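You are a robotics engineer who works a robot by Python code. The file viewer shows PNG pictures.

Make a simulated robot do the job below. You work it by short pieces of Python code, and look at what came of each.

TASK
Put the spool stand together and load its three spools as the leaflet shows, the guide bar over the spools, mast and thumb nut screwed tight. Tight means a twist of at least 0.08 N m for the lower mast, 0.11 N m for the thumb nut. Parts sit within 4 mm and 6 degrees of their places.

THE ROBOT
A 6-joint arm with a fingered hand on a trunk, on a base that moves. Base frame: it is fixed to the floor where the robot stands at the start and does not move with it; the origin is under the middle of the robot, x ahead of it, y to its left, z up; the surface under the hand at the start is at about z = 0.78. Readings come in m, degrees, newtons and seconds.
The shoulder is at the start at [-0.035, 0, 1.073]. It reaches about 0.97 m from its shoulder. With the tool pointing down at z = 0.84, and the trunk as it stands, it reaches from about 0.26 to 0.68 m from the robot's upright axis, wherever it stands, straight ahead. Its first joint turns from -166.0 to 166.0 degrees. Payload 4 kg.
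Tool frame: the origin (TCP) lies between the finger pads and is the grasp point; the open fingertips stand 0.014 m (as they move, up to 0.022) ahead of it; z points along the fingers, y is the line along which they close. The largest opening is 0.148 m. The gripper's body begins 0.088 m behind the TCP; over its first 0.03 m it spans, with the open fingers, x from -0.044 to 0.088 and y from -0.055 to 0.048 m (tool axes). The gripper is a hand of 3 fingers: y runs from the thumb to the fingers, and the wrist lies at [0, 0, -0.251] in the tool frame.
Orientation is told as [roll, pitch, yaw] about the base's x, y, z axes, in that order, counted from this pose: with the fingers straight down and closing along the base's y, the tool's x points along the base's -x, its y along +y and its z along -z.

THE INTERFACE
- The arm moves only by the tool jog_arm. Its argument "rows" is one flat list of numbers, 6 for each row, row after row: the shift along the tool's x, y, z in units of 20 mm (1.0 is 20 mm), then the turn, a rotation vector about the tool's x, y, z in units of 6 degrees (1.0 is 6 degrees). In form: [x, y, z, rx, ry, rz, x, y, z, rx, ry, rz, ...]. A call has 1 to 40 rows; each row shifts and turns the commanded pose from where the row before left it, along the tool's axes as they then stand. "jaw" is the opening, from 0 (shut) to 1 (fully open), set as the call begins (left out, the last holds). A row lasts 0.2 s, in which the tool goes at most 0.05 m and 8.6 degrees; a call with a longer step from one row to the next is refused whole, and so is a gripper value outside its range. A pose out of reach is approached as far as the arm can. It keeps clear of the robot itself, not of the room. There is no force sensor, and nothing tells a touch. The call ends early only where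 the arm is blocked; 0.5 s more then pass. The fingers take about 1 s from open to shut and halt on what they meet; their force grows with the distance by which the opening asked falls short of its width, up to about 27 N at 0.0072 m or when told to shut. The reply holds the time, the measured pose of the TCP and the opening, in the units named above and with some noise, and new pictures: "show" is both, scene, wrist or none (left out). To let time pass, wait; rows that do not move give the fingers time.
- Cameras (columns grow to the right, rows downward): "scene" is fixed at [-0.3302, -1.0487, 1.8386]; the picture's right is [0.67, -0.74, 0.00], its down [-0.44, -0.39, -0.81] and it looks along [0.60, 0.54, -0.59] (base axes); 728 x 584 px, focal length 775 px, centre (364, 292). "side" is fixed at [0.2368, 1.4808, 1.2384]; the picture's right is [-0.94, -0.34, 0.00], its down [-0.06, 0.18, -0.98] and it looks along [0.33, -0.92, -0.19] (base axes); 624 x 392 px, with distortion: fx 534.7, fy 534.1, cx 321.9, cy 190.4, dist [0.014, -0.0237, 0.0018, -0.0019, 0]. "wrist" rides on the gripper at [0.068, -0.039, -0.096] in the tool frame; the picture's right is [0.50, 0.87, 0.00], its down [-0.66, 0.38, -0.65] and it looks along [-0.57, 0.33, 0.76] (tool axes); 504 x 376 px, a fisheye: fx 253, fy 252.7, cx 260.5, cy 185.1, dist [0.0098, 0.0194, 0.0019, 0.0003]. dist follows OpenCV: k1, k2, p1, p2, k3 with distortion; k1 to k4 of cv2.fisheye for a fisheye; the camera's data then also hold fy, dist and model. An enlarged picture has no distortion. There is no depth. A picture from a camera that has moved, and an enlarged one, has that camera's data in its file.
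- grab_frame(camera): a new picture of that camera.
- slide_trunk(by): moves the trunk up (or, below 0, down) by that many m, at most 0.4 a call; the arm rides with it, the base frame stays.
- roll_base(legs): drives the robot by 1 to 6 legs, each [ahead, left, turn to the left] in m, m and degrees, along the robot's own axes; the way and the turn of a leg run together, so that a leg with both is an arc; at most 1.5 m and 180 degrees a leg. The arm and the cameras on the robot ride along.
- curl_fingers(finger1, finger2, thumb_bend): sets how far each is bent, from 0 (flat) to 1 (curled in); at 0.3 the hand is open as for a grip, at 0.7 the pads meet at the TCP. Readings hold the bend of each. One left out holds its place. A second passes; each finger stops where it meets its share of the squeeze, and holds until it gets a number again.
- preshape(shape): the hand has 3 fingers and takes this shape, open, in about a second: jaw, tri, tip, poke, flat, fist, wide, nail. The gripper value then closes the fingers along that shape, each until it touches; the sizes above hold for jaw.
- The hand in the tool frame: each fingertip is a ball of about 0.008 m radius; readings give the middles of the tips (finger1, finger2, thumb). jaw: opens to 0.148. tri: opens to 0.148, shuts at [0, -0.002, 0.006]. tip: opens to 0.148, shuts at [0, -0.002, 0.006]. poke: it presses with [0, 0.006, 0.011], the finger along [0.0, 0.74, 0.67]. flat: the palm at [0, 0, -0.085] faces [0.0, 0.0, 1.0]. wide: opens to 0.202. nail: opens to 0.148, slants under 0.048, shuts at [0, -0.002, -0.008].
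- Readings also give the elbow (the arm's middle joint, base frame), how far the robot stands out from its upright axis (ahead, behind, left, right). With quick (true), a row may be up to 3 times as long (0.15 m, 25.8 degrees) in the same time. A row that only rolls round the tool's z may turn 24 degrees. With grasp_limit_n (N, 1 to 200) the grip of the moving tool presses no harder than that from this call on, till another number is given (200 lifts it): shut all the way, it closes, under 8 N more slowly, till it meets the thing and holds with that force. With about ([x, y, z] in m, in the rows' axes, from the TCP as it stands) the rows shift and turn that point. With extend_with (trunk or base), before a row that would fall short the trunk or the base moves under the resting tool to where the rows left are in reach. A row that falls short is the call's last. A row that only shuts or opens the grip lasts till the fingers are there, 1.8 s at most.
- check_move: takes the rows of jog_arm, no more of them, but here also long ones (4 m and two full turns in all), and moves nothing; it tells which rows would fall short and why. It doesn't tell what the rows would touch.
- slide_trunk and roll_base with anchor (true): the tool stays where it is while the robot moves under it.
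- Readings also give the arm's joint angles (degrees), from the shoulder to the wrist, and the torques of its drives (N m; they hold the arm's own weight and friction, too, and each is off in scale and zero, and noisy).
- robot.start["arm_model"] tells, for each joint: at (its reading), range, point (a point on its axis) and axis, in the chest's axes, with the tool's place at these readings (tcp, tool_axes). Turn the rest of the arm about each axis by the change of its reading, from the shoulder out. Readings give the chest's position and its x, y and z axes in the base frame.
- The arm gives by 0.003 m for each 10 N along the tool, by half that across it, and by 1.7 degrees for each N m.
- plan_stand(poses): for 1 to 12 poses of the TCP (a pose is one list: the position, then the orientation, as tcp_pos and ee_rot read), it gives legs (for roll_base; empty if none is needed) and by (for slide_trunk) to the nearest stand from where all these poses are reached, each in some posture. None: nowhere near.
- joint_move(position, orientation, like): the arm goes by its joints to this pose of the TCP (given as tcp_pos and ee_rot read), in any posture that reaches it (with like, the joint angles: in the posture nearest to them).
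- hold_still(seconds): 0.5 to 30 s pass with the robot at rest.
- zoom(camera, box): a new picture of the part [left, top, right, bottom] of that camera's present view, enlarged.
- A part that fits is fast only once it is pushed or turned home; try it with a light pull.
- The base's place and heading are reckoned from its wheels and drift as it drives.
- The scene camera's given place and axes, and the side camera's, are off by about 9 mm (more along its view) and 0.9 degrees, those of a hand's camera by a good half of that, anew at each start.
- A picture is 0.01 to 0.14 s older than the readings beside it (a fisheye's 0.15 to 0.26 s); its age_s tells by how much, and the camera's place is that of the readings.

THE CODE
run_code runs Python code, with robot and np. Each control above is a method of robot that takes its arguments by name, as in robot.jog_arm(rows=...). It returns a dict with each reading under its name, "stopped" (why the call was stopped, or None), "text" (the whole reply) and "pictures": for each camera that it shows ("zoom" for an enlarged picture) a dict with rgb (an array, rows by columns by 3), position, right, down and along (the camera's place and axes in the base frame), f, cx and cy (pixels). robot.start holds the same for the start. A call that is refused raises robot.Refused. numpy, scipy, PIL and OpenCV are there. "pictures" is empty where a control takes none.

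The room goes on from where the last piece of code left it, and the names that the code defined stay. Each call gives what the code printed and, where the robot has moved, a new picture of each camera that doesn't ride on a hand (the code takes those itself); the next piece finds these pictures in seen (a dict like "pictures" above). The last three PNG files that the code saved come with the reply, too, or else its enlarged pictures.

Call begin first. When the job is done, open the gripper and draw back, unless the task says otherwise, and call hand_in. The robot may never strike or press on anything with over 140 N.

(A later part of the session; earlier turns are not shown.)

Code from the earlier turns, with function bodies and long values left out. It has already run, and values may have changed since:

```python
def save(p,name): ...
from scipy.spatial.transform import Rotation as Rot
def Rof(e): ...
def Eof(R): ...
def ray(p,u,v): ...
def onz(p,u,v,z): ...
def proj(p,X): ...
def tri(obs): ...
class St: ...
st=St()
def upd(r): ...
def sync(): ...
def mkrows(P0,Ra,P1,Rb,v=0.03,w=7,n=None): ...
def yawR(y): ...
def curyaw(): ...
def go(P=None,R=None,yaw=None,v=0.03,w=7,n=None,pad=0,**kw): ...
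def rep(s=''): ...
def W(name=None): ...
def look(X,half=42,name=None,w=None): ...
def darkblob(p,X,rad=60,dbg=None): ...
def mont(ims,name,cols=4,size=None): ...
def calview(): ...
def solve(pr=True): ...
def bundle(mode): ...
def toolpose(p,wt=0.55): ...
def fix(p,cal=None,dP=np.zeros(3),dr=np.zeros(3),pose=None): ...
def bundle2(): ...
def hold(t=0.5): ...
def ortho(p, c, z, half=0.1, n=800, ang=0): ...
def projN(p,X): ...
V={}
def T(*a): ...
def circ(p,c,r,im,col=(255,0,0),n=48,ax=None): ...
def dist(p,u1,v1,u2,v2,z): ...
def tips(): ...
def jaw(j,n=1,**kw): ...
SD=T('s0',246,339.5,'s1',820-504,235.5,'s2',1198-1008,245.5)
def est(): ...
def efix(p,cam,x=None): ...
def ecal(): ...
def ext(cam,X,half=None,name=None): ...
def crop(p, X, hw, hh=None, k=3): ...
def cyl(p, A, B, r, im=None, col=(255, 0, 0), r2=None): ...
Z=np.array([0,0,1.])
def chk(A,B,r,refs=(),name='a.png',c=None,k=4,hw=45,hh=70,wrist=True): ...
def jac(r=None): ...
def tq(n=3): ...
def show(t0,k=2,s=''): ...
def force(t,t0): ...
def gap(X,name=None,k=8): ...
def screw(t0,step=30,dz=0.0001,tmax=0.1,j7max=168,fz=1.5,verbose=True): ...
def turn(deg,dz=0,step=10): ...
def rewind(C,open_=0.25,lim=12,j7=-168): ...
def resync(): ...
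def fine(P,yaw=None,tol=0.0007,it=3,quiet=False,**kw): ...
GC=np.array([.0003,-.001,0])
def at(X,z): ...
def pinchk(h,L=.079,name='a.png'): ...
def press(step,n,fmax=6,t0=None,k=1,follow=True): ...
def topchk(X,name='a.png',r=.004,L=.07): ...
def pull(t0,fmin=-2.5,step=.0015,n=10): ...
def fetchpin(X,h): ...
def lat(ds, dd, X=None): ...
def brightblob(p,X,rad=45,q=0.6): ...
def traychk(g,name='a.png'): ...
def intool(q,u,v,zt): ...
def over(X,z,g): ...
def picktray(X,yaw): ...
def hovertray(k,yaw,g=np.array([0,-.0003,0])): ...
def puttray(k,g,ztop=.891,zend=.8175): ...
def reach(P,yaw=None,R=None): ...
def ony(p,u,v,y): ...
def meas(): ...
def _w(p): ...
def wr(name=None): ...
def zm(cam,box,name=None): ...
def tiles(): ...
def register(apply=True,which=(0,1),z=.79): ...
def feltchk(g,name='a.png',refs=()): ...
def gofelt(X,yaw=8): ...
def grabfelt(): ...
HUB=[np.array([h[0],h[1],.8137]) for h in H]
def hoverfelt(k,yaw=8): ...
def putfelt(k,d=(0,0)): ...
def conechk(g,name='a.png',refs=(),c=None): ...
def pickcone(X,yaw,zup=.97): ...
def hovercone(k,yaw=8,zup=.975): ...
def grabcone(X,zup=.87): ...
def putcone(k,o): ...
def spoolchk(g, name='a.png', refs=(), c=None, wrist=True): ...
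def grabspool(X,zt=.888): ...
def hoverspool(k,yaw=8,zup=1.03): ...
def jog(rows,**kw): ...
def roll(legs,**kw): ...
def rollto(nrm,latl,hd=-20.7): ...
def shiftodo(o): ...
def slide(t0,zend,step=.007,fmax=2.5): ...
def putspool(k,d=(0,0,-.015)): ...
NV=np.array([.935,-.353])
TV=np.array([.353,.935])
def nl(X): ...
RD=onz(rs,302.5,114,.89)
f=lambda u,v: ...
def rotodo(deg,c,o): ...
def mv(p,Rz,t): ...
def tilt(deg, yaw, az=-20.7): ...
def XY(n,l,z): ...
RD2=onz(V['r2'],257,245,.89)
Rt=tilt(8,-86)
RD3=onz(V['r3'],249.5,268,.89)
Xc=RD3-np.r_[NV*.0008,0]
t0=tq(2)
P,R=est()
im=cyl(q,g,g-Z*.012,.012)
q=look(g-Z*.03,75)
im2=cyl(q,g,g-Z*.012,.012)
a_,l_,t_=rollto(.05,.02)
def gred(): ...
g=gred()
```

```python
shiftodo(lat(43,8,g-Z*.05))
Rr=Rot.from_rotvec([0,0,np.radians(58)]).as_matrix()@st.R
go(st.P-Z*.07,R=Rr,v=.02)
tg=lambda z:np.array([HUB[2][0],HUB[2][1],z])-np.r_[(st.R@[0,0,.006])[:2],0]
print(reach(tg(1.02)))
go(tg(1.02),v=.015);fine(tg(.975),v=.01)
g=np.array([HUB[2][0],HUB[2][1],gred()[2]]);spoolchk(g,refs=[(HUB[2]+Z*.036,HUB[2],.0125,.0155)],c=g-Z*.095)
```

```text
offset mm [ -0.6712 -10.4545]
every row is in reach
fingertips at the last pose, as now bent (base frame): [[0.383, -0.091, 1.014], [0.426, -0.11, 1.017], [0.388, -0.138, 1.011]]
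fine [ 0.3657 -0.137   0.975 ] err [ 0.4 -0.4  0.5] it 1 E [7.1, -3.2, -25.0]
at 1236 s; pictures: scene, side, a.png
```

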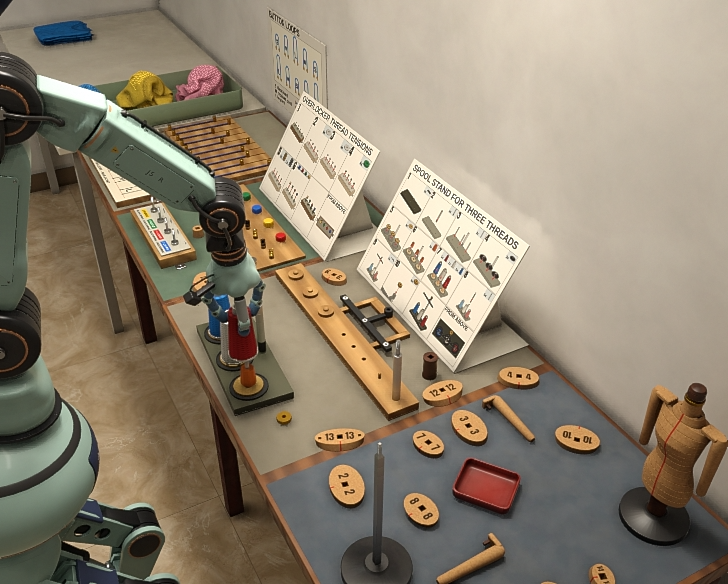

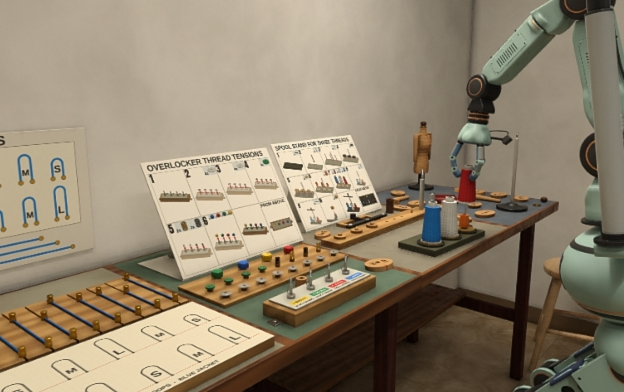

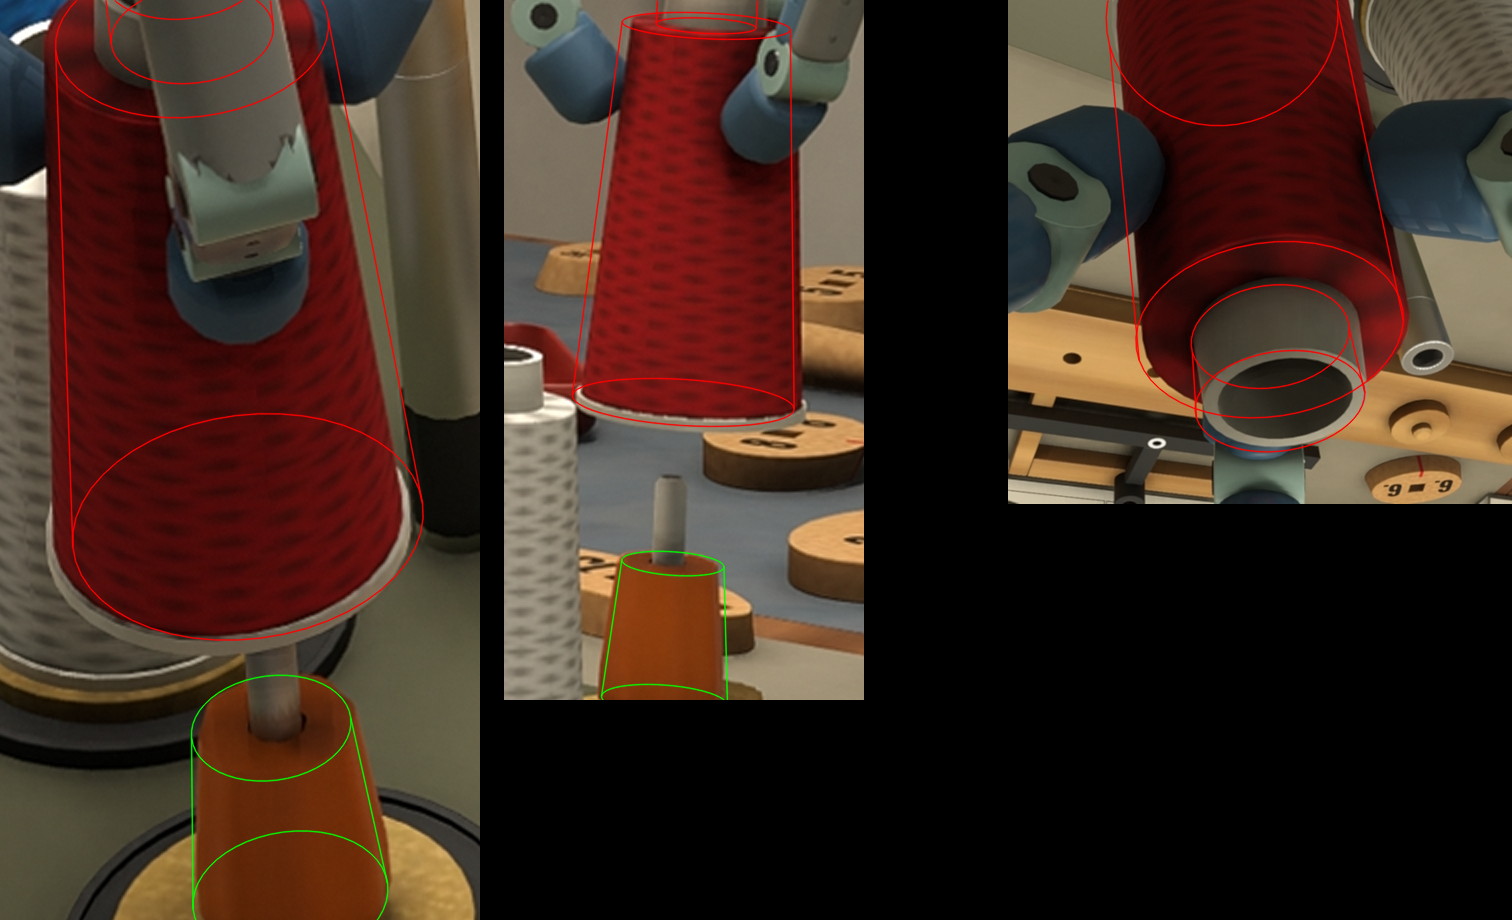

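```python
o=lat(-19,7,HUB[2]+Z*.08);go(st.P-o-Z*.012,v=.005);hold()
g=np.array([HUB[2][0],HUB[2][1],gred()[2]]);spoolchk(g,'b.png',refs=[(HUB[2]+Z*.036,HUB[2],.0125,.0155)],c=g-Z*.08,wrist=False)
putspool(2,(0,0,-.013))
```

```text
offset mm [-1.8836  2.2972]
z 0.9430 F [ 0.2  0.2 -0.1] dF [ 0.2  0.2 -0. ] 0.0381
z 0.9360 F [ 0.4  0.1 -0.4] dF [ 0.2 -0.1 -0.4] 0.0381
z 0.9290 F [ 0.4 -0.1 -0.1] dF [-0.  -0.2  0.3] 0.0381
z 0.9217 F [ 0.6 -0.1 -1. ] dF [ 0.3 -0.  -0.8] 0.0381
z 0.9139 F [ 0.6 -0.  -0.4] dF [-0.   0.1  0.6] 0.038
z 0.9075 F [ 1.  -0.1 -1. ] dF [ 0.3 -0.1 -0.5] 0.038
z 0.9011 F [ 1.1 -0.3 -1.1] dF [ 0.1 -0.2  0. ] 0.038
z 0.8997 F [ 1.2 -0.  -1.3] dF [ 0.1  0.3 -0.2] 0.038
z 0.8981 F [ 1.2 -0.1 -1.3] dF [-0.1 -0.  -0. ] 0.038
z 0.8966 F [ 1.2 -0.1 -1.4] dF [ 0.  0. -0.] 0.038
z 0.8945 F [ 1.4 -0.1 -1.3] dF [ 0.2 -0.   0.1] 0.038
z 0.8938 F [ 1.3 -0.1 -1.4] dF [-0.1  0.  -0.1] 0.038
z 0.8930 F [1.4 0.1 0.9] dF [0.1 0.2 2.3] 0.038
at 1260 s; pictures: scene, side, b.png, a.png
```

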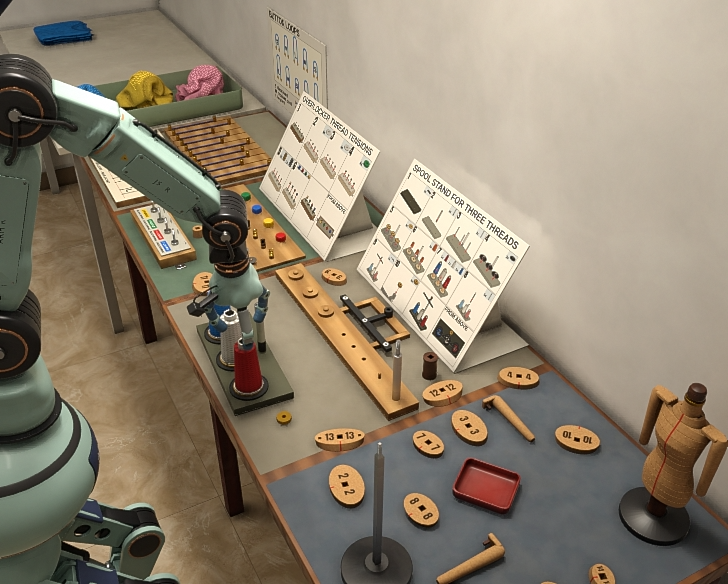

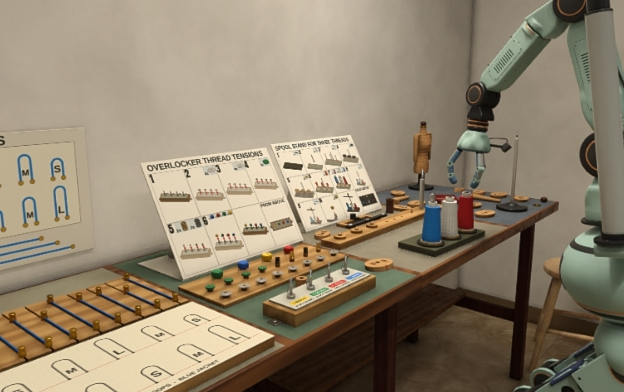

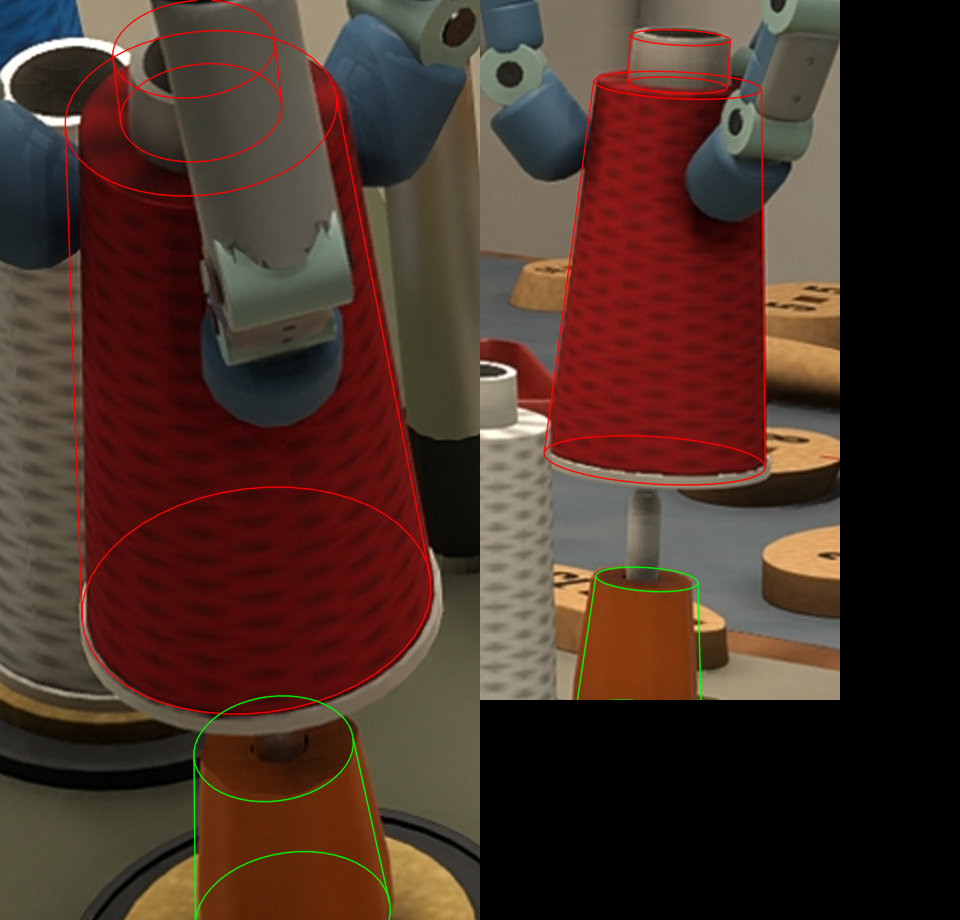

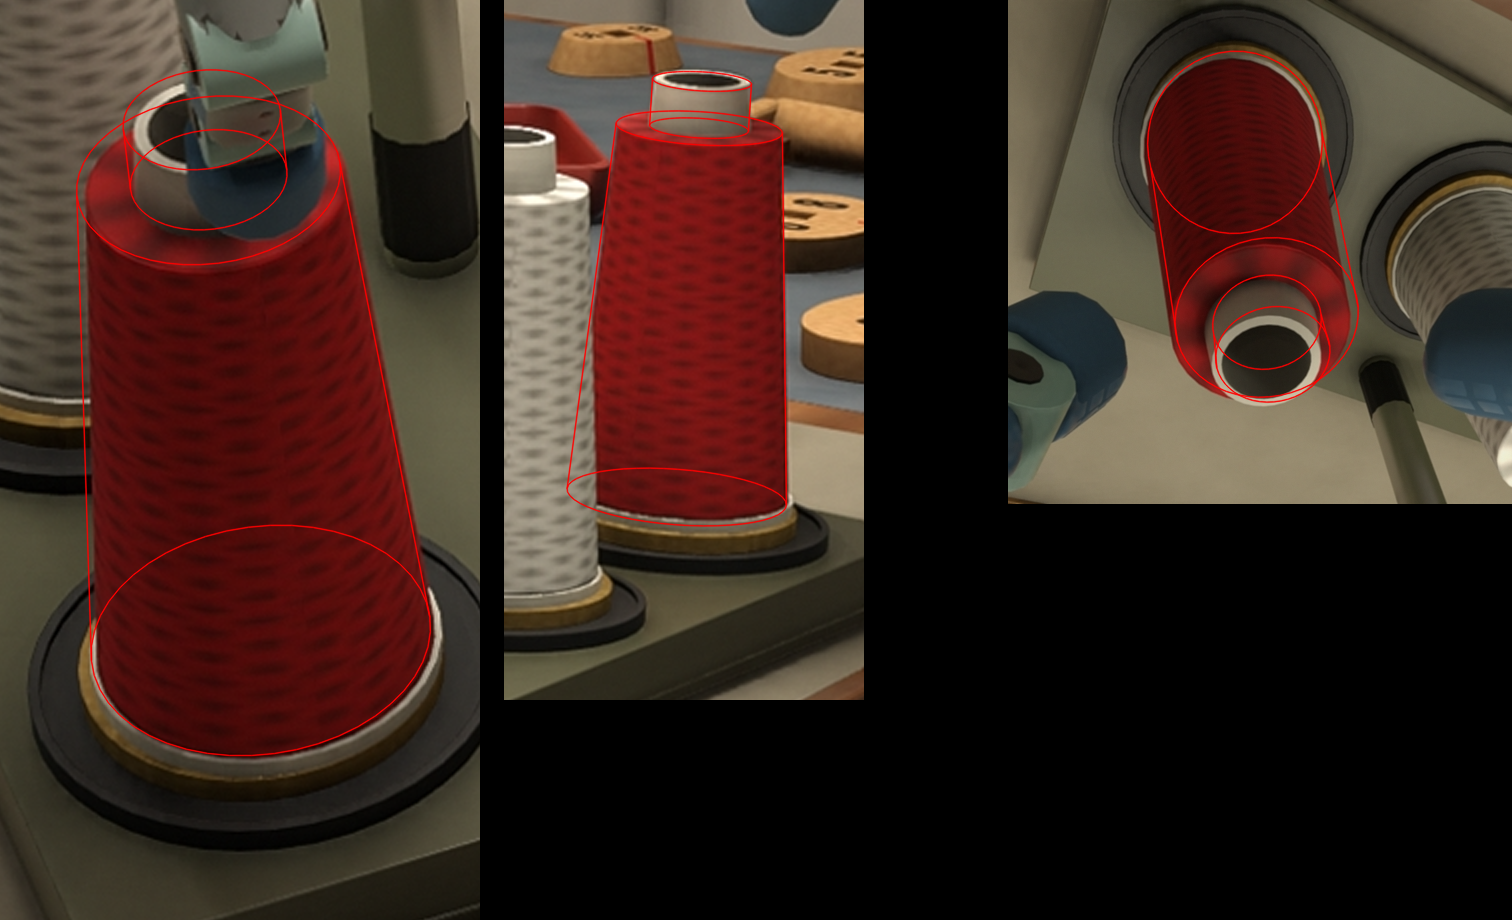

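```python
go(st.P+Z*.07);go([.44,-.13,1.06],R=yawR(-52),jaw=1)
a_,l_,t_=rollto(.095,.075);print(a_,l_,t_)
roll([[a_,l_,0]]);go(st.P,yaw=-52)
register();register()
print(rollto(.095,.075))
for z_ in(1.0,1.08,1.13): print(reach([SD[0],SD[1],z_]).split('\n')[0])
```

```text
0.05329306333052798 0.06264740487492693 1.3192292985713614
[0.1382, 0.0488, -18.8] [0.504, 0.302, 0.358, 0.26] None
 P [ 0.5129 -0.0908  1.0608] E [-0.1, 0.0, -48.8] err mm [ 0.7  0.1 -0.7] deg [ 0.  -0.1  0. ] op 0.1472 tq [1.25, -12.57, -0.7, -5.99, -0.01, 0.04, -0.03] j [-3.9, 3.4, 0.0, 102.9, -0.8, 64.2, -55.7]
reg n 178 inl 87 shift mm [ 0.366  -1.3356] deg -0.9363431157392637 [array([-0.19,  0.19]), array([ 0.43, -0.25])]
reg n 182 inl 109 shift mm [-1.0188  0.1266] deg 0.09498516571848468 [array([-0.3 ,  0.05]), array([ 0.41, -0.07])]
(0.0027105999369764246, -0.007221538907940069, 2.2605872485921417)
every row is in reach
every row is in reach
every row is in reach
at 1283 s; pictures: scene, side, 2800_zoom.png, 2801_zoom.png, 2802_zoom.png
```

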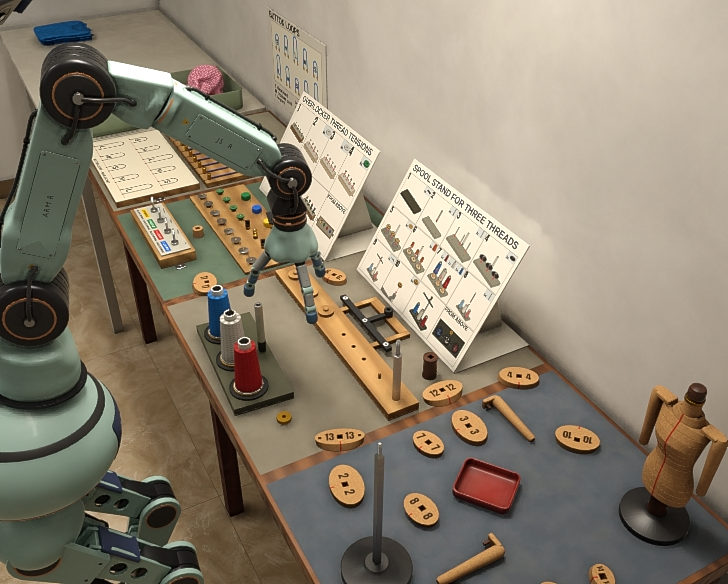

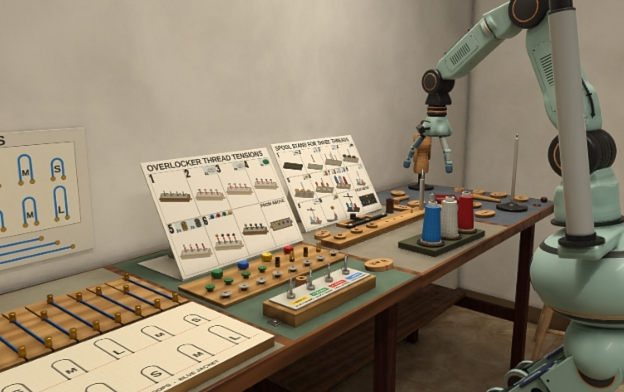

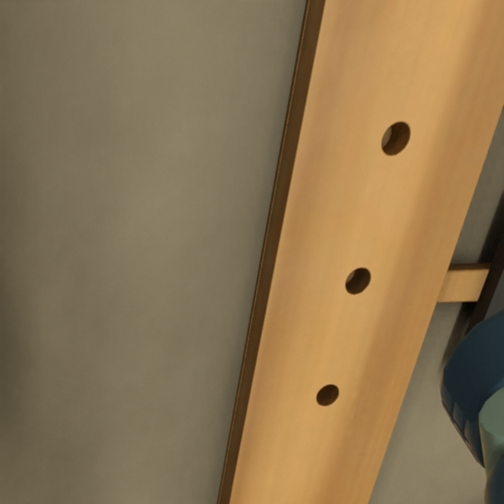

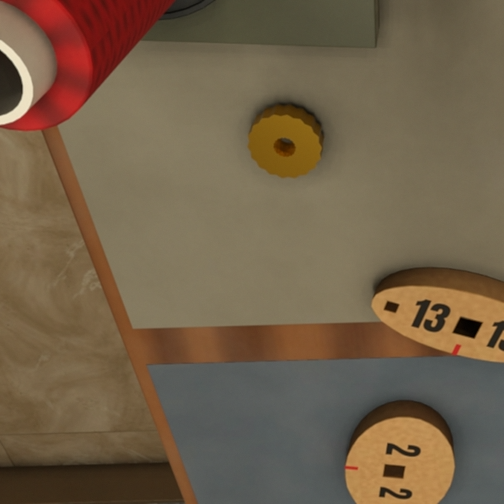

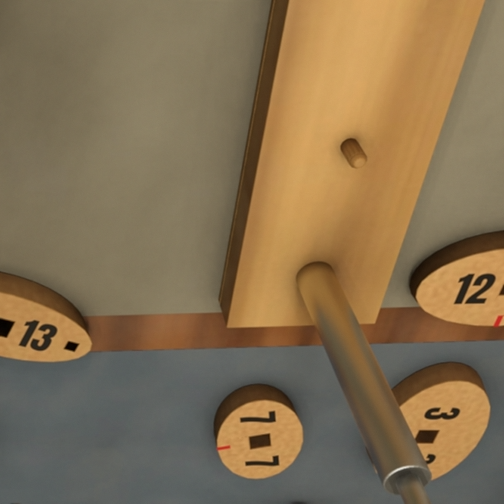

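```python
LM=np.array([SD[0],SD[1],.9205]);UMt=np.array([.535,-.369,.9415])
go([SD[0]+.03,SD[1]-.015,1.0],yaw=-52);go([SD[0]+.045,SD[1]-.02,.975]);hold();m1=look(LM,32)
go([SD[0],SD[1],.975],yaw=-160);hold();m2=look(LM,32)
go([SD[0],SD[1],.975],yaw=30);hold();m3=look(LM,32)
go([.5,-.2,1.01],yaw=-40);go([UMt[0],UMt[1],1.0]);hold();u1=look(UMt-Z*.01,36)
go([UMt[0],UMt[1],1.0],yaw=-150);hold();u2=look(UMt-Z*.01,36)
u3=crop(ext('scene',UMt-Z*.02),UMt-Z*.02,63,63,k=4)
mont([m1,m2,m3,u1,u2,u3],'a.png',cols=3)
```

```text
at 1306 s; pictures: scene, side, a.png
```

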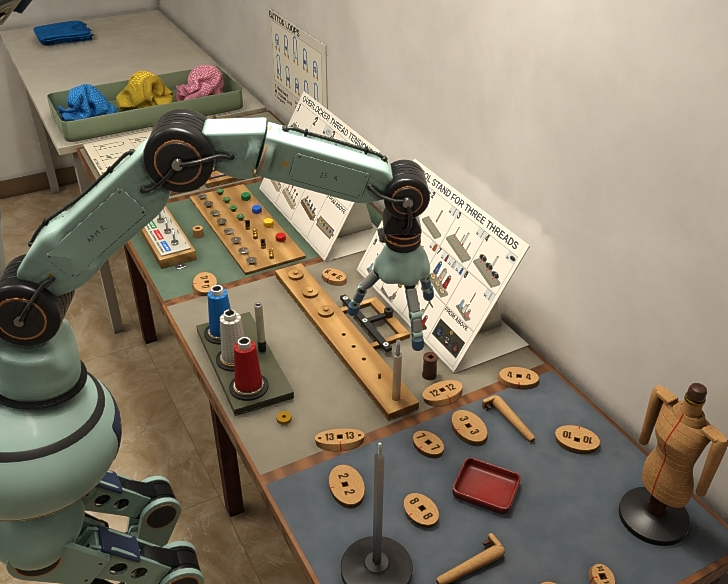

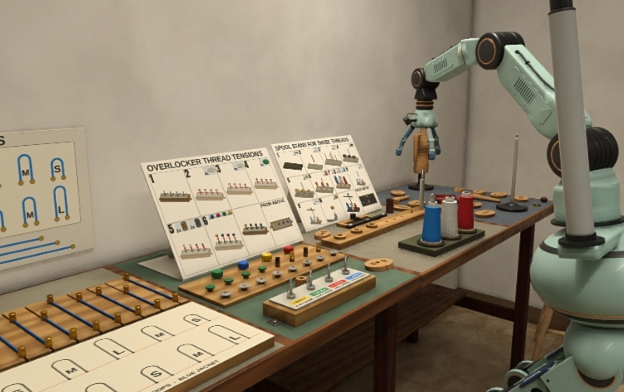

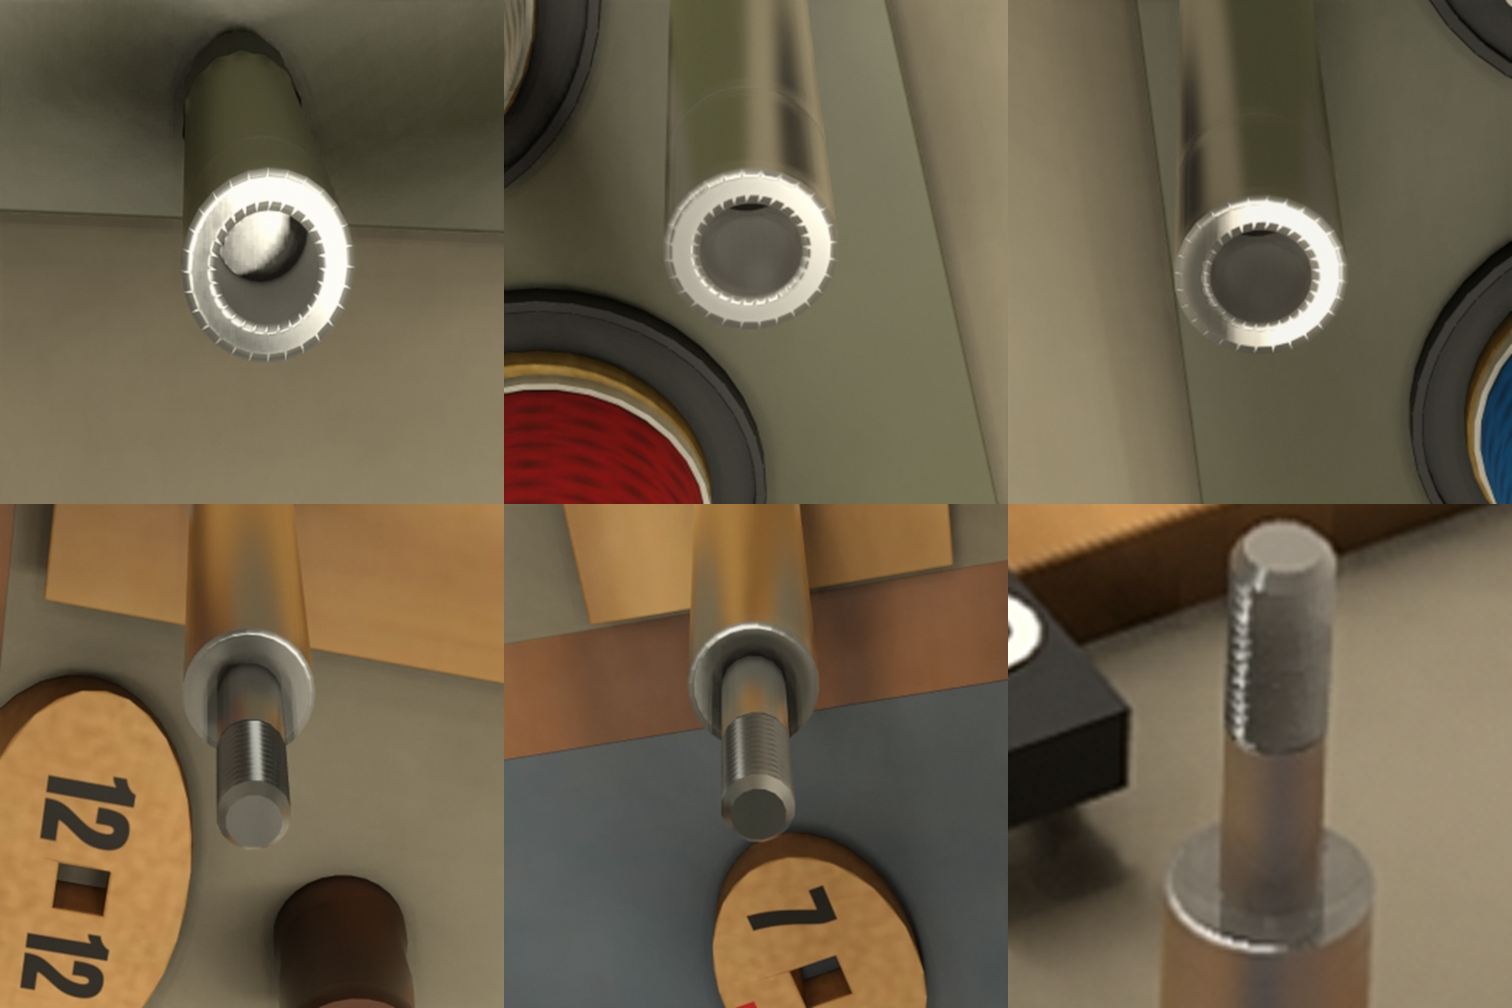

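```python
LM=T(m1,268,265,m2,750.5-504,249.5,m3,1261-1008,275)
UMt=T(u1,252,821-504,u2,757-504,813-504);UMs=T(u1,248,690-504,u2,754-504,685-504)
go([UMs[0],UMs[1],.99],yaw=-50,jaw=.27);fine(at(UMs,.96),quiet=True);fine(at(UMs,.901),v=.01)
jaw(.16,2);jaw(0,4,grasp_limit_n=12);print(st.r['opening'],tips().tolist())
t0=tq(2);go(st.P+Z*.004,v=.002);show(t0);go(st.P+Z*.018,v=.004);resync();go(st.P+Z*.03,v=.01);hold()
P,R=est();g=P+R@GC
chk(g+Z*.008,g-Z*.103,.008,refs=[(g-Z*.103,g-Z*.119,.005)],c=g-Z*.06,k=2,hw=80,hh=230)
```

```text
[ 0.4579 -0.0749  0.9204] [[-2.8, 4.5], [-2.8, -1.7], [1.8, 0.3]]
[ 0.5353 -0.3689  0.9431] [[2.1, -1.8], [2.2, 1.6]]
[ 0.5352 -0.369   0.9094] [[0.3, -0.2], [0.3, 0.2]]
fine [ 0.5362 -0.3686  0.901 ] err [ 0.2 -0.  -0.3] it 2 E [0.1, 0.2, -45.6]
0.0137 [[0.0113, 0.0061, 0.006], [-0.0118, 0.0069, 0.0044], [0.0007, -0.0144, 0.0052]]
 cmd [ 0.536  -0.3686  0.9053] P [ 0.5355 -0.3684  0.9045] yaw -43.8 F [-0.2  0.1  0.1] dT [ 0.025 -0.065 -0.02 ] op 0.014
at 1326 s; pictures: scene, side, a.png
```

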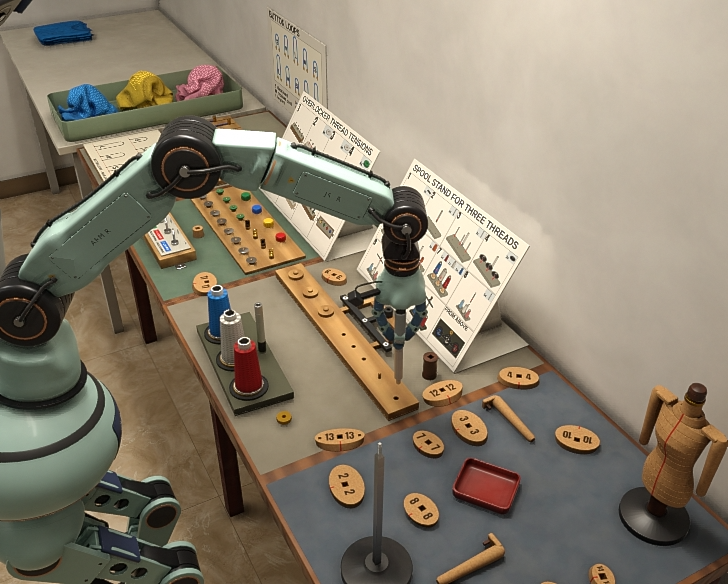

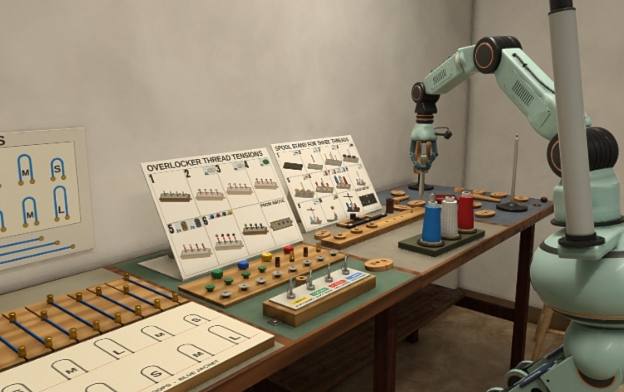

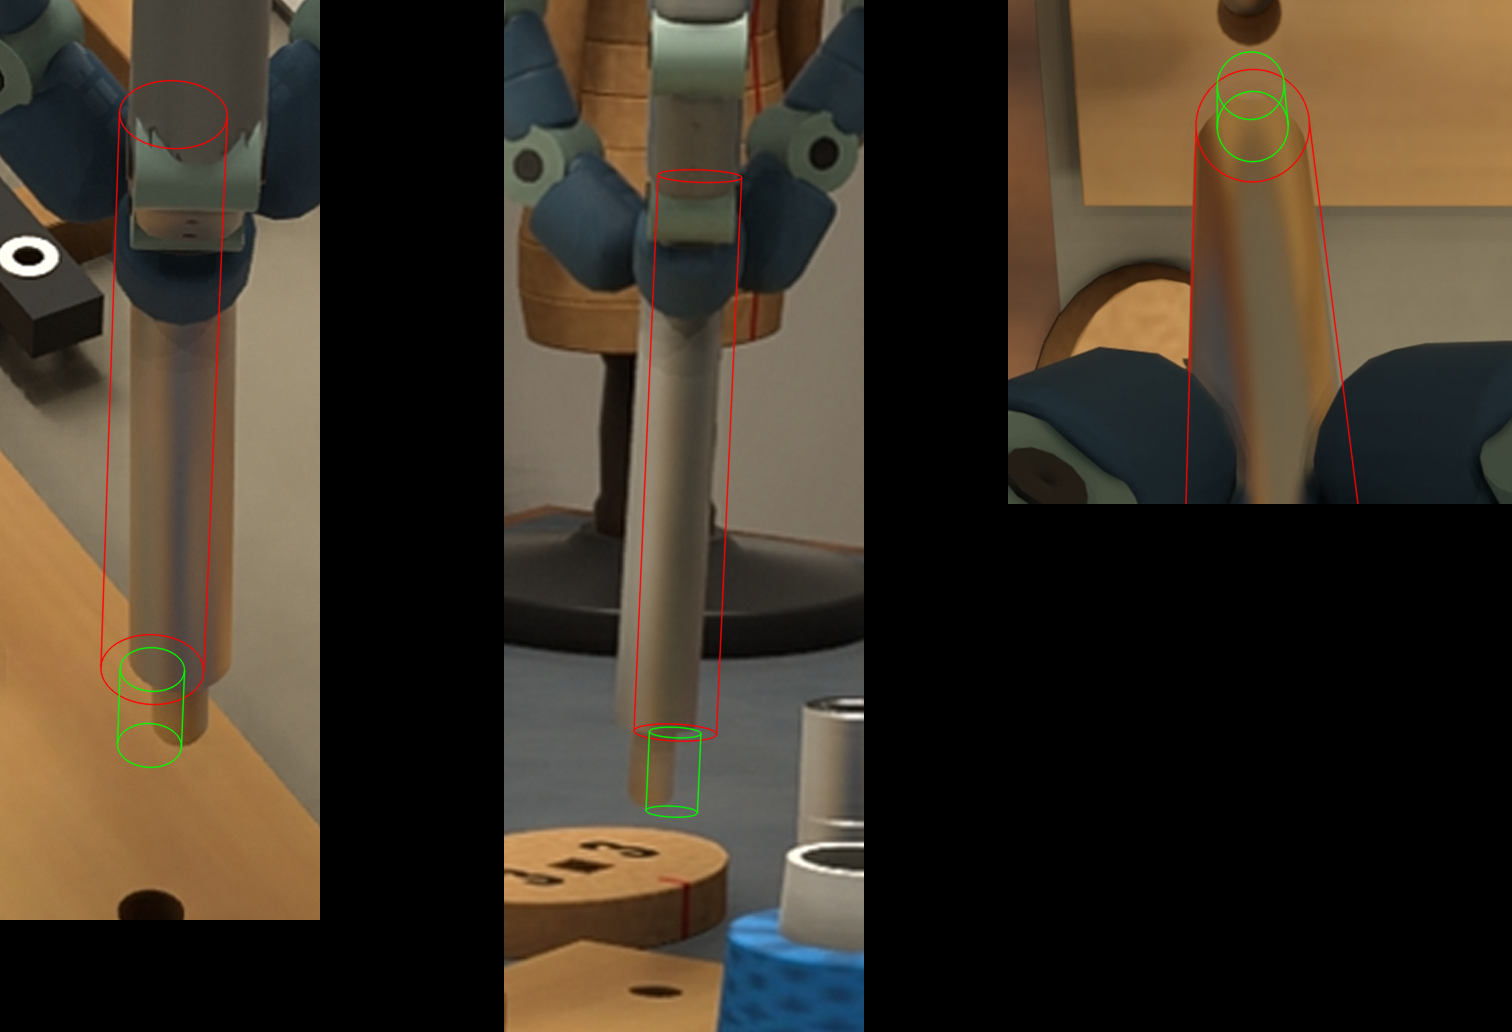

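```python
go([st.P[0],st.P[1],1.0]);go([.50,-.2,1.08],v=.02);go(at(LM,1.08),yaw=-50,v=.02);fine(at(LM,1.046),v=.01)
def umchk(name='a.png'):
    P,R=est();g=np.array([LM[0],LM[1],P[2]]);print(np.round((P+R@GC-g)*1e3,1),P)
    ims=[]
    for cam in('scene','side'):
        c=g-Z*.09;p=ext(cam,c)
        for cc,hw,hh,k in((g-Z*.085,45,220,2),(LM+Z*.008,45,75,5)):
            s_=1 if cam=='scene' else .75;q=crop(p,cc,int(hw*s_),int(hh*s_),k=k if cam=='scene' else k+1)
            im=cyl(q,g+Z*.008,g-Z*.103,.008);cyl(q,g-Z*.103,g-Z*.118,.0045,im);cyl(q,LM,LM-Z*.12,.008,im,col=(0,255,0));ims.append(im)
        V['c_'+cam]=q
    mont(ims,name)
umchk()
```

```text
fine [ 0.4589 -0.0745  1.046 ] err [ 0.3  0.  -0.3] it 1 E [0.2, 0.0, -45.2]
[-0.1 -0.  -0. ] [ 0.4588 -0.0745  1.0466]
at 1334 s; pictures: scene, side, a.png
```

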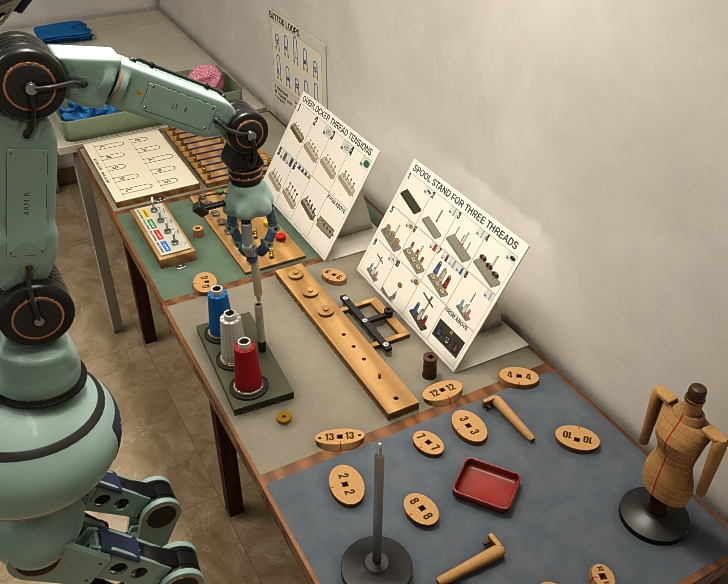

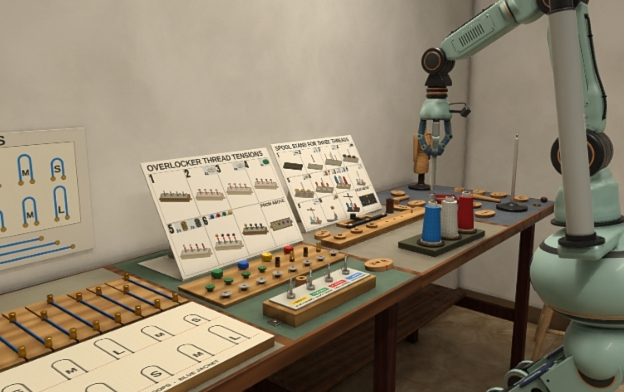

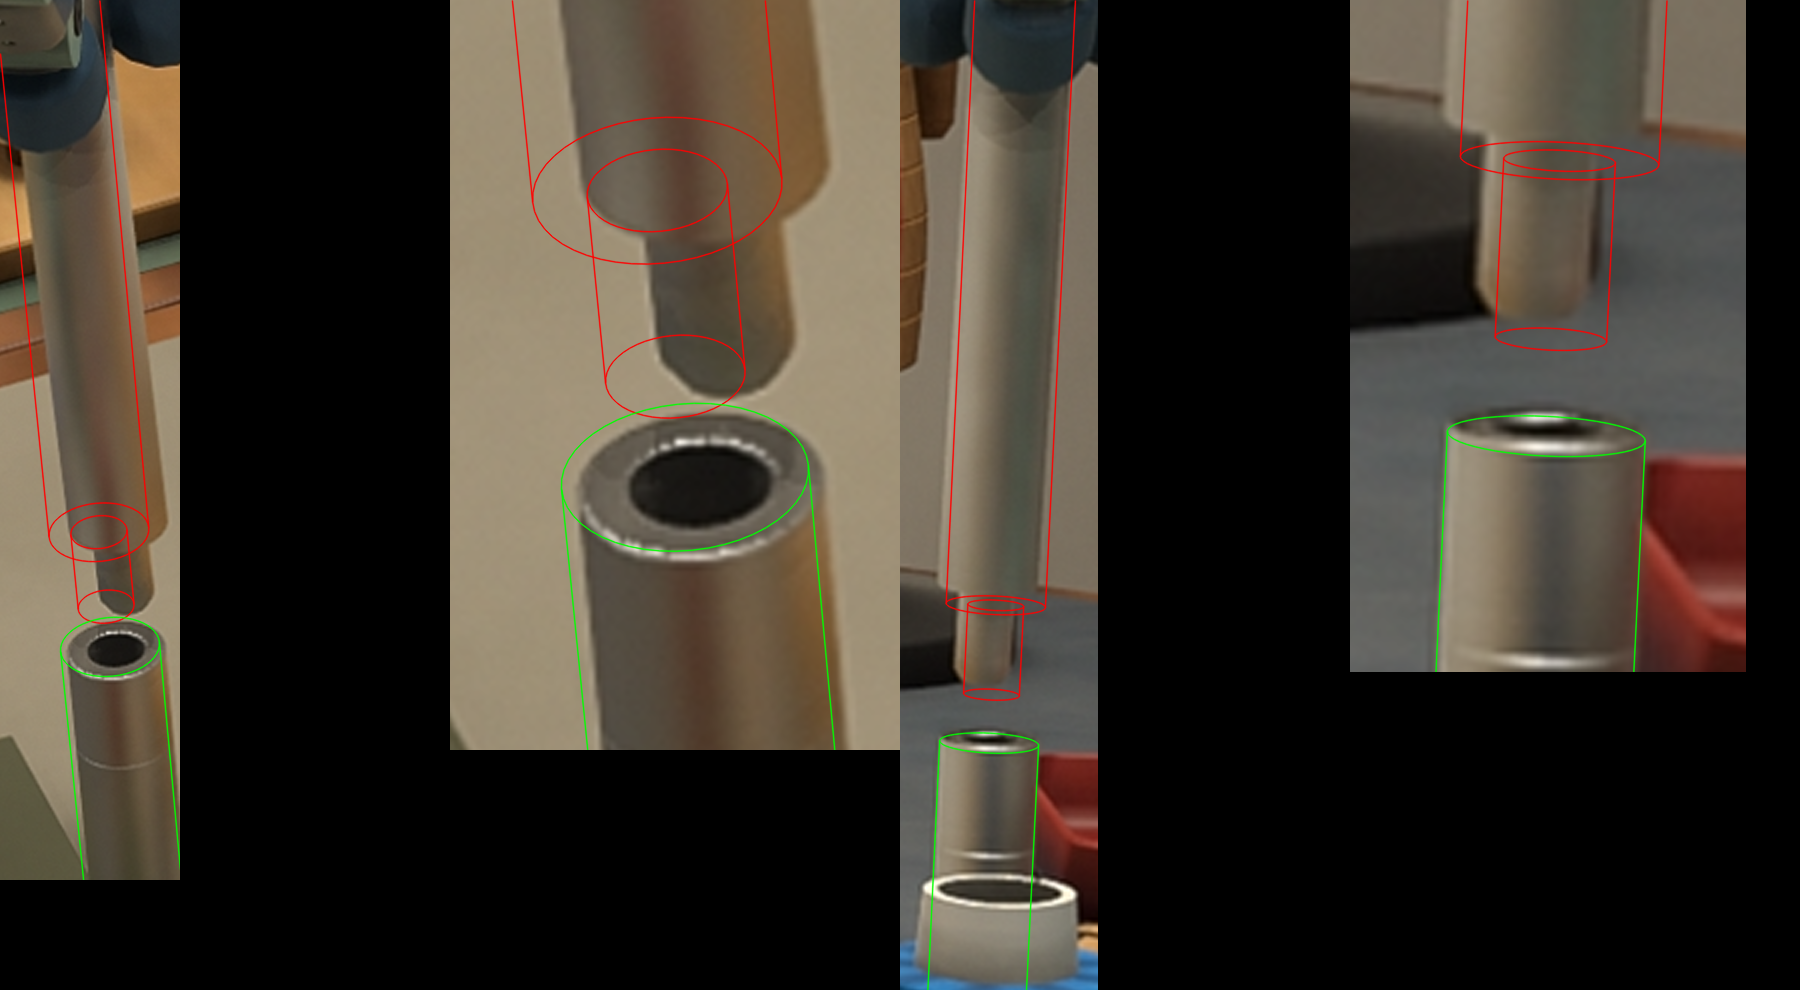

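```python
tl=lat(34,-12,LM)/.095;ot=lat(2,-8,LM)
rv=np.cross(np.r_[tl[:2],-1],[0,0,-1.]);print(np.degrees(rv))
go(st.P-ot-Z*.003,R=Rot.from_rotvec(rv).as_matrix()@st.R,n=2);hold();umchk()
```

```text
offset mm [ 1.2488 -1.9277]
offset mm [0.5798 0.5116]
[1.1626 0.7532 0.    ]
[-0.7  0.1  0. ] [ 0.4582 -0.0744  1.0443]
at 1335 s; pictures: scene, side, a.png
```

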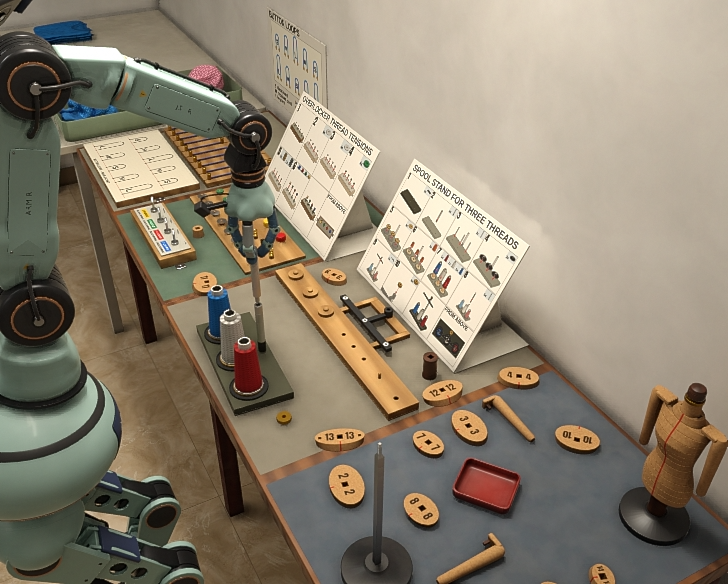

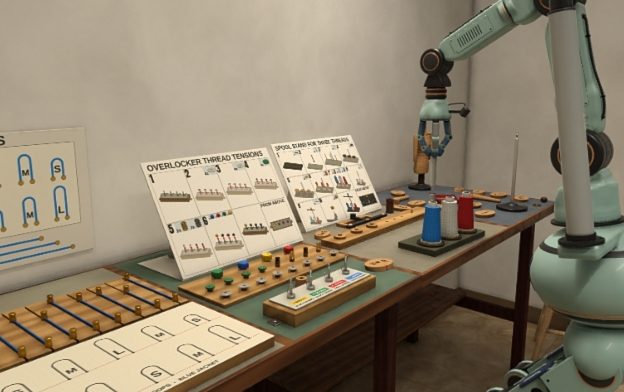

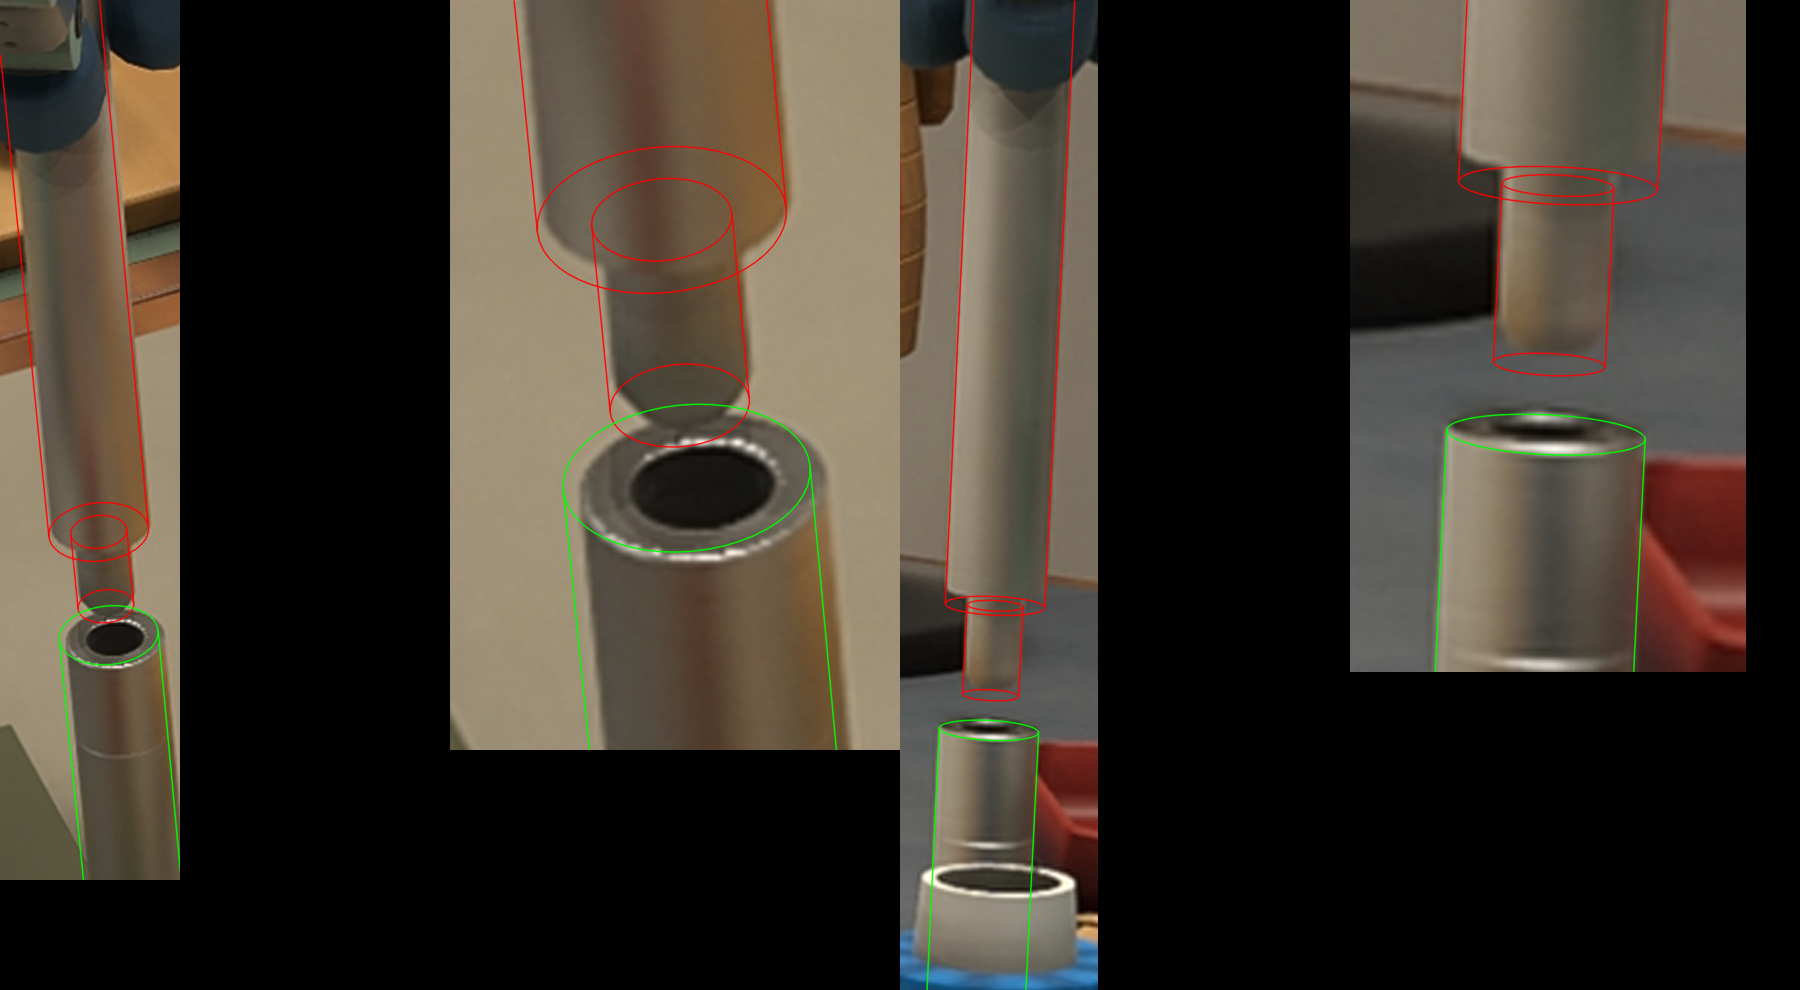

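```python
o=lat(-13,2,LM);go(st.P-o*.9)
t0=press(.002,10,fmax=4);umchk()
```

```text
offset mm [-0.2975  0.9597]
cmd z 1.0413 P [ 0.4579 -0.0756  1.0413] lag -0.0 F [-0. -0. -0.] op 0.0133
cmd z 1.0393 P [ 0.4583 -0.0752  1.0397] lag 0.4 F [ 0.1  0.  -0.3] op 0.0133
cmd z 1.0373 P [ 0.4586 -0.076   1.0377] lag 0.3 F [0.1 0.1 0.1] op 0.0133
cmd z 1.0353 P [ 0.4594 -0.0759  1.0364] lag 1.1 F [0.  0.2 3.5] op 0.0138
cmd z 1.0333 P [ 0.4596 -0.076   1.036 ] lag 2.6 F [0.1 0.2 7.5] op 0.014
[ 0.7 -1.5  0. ] [ 0.4596 -0.076   1.036 ]
at 1342 s; pictures: scene, side, a.png
```

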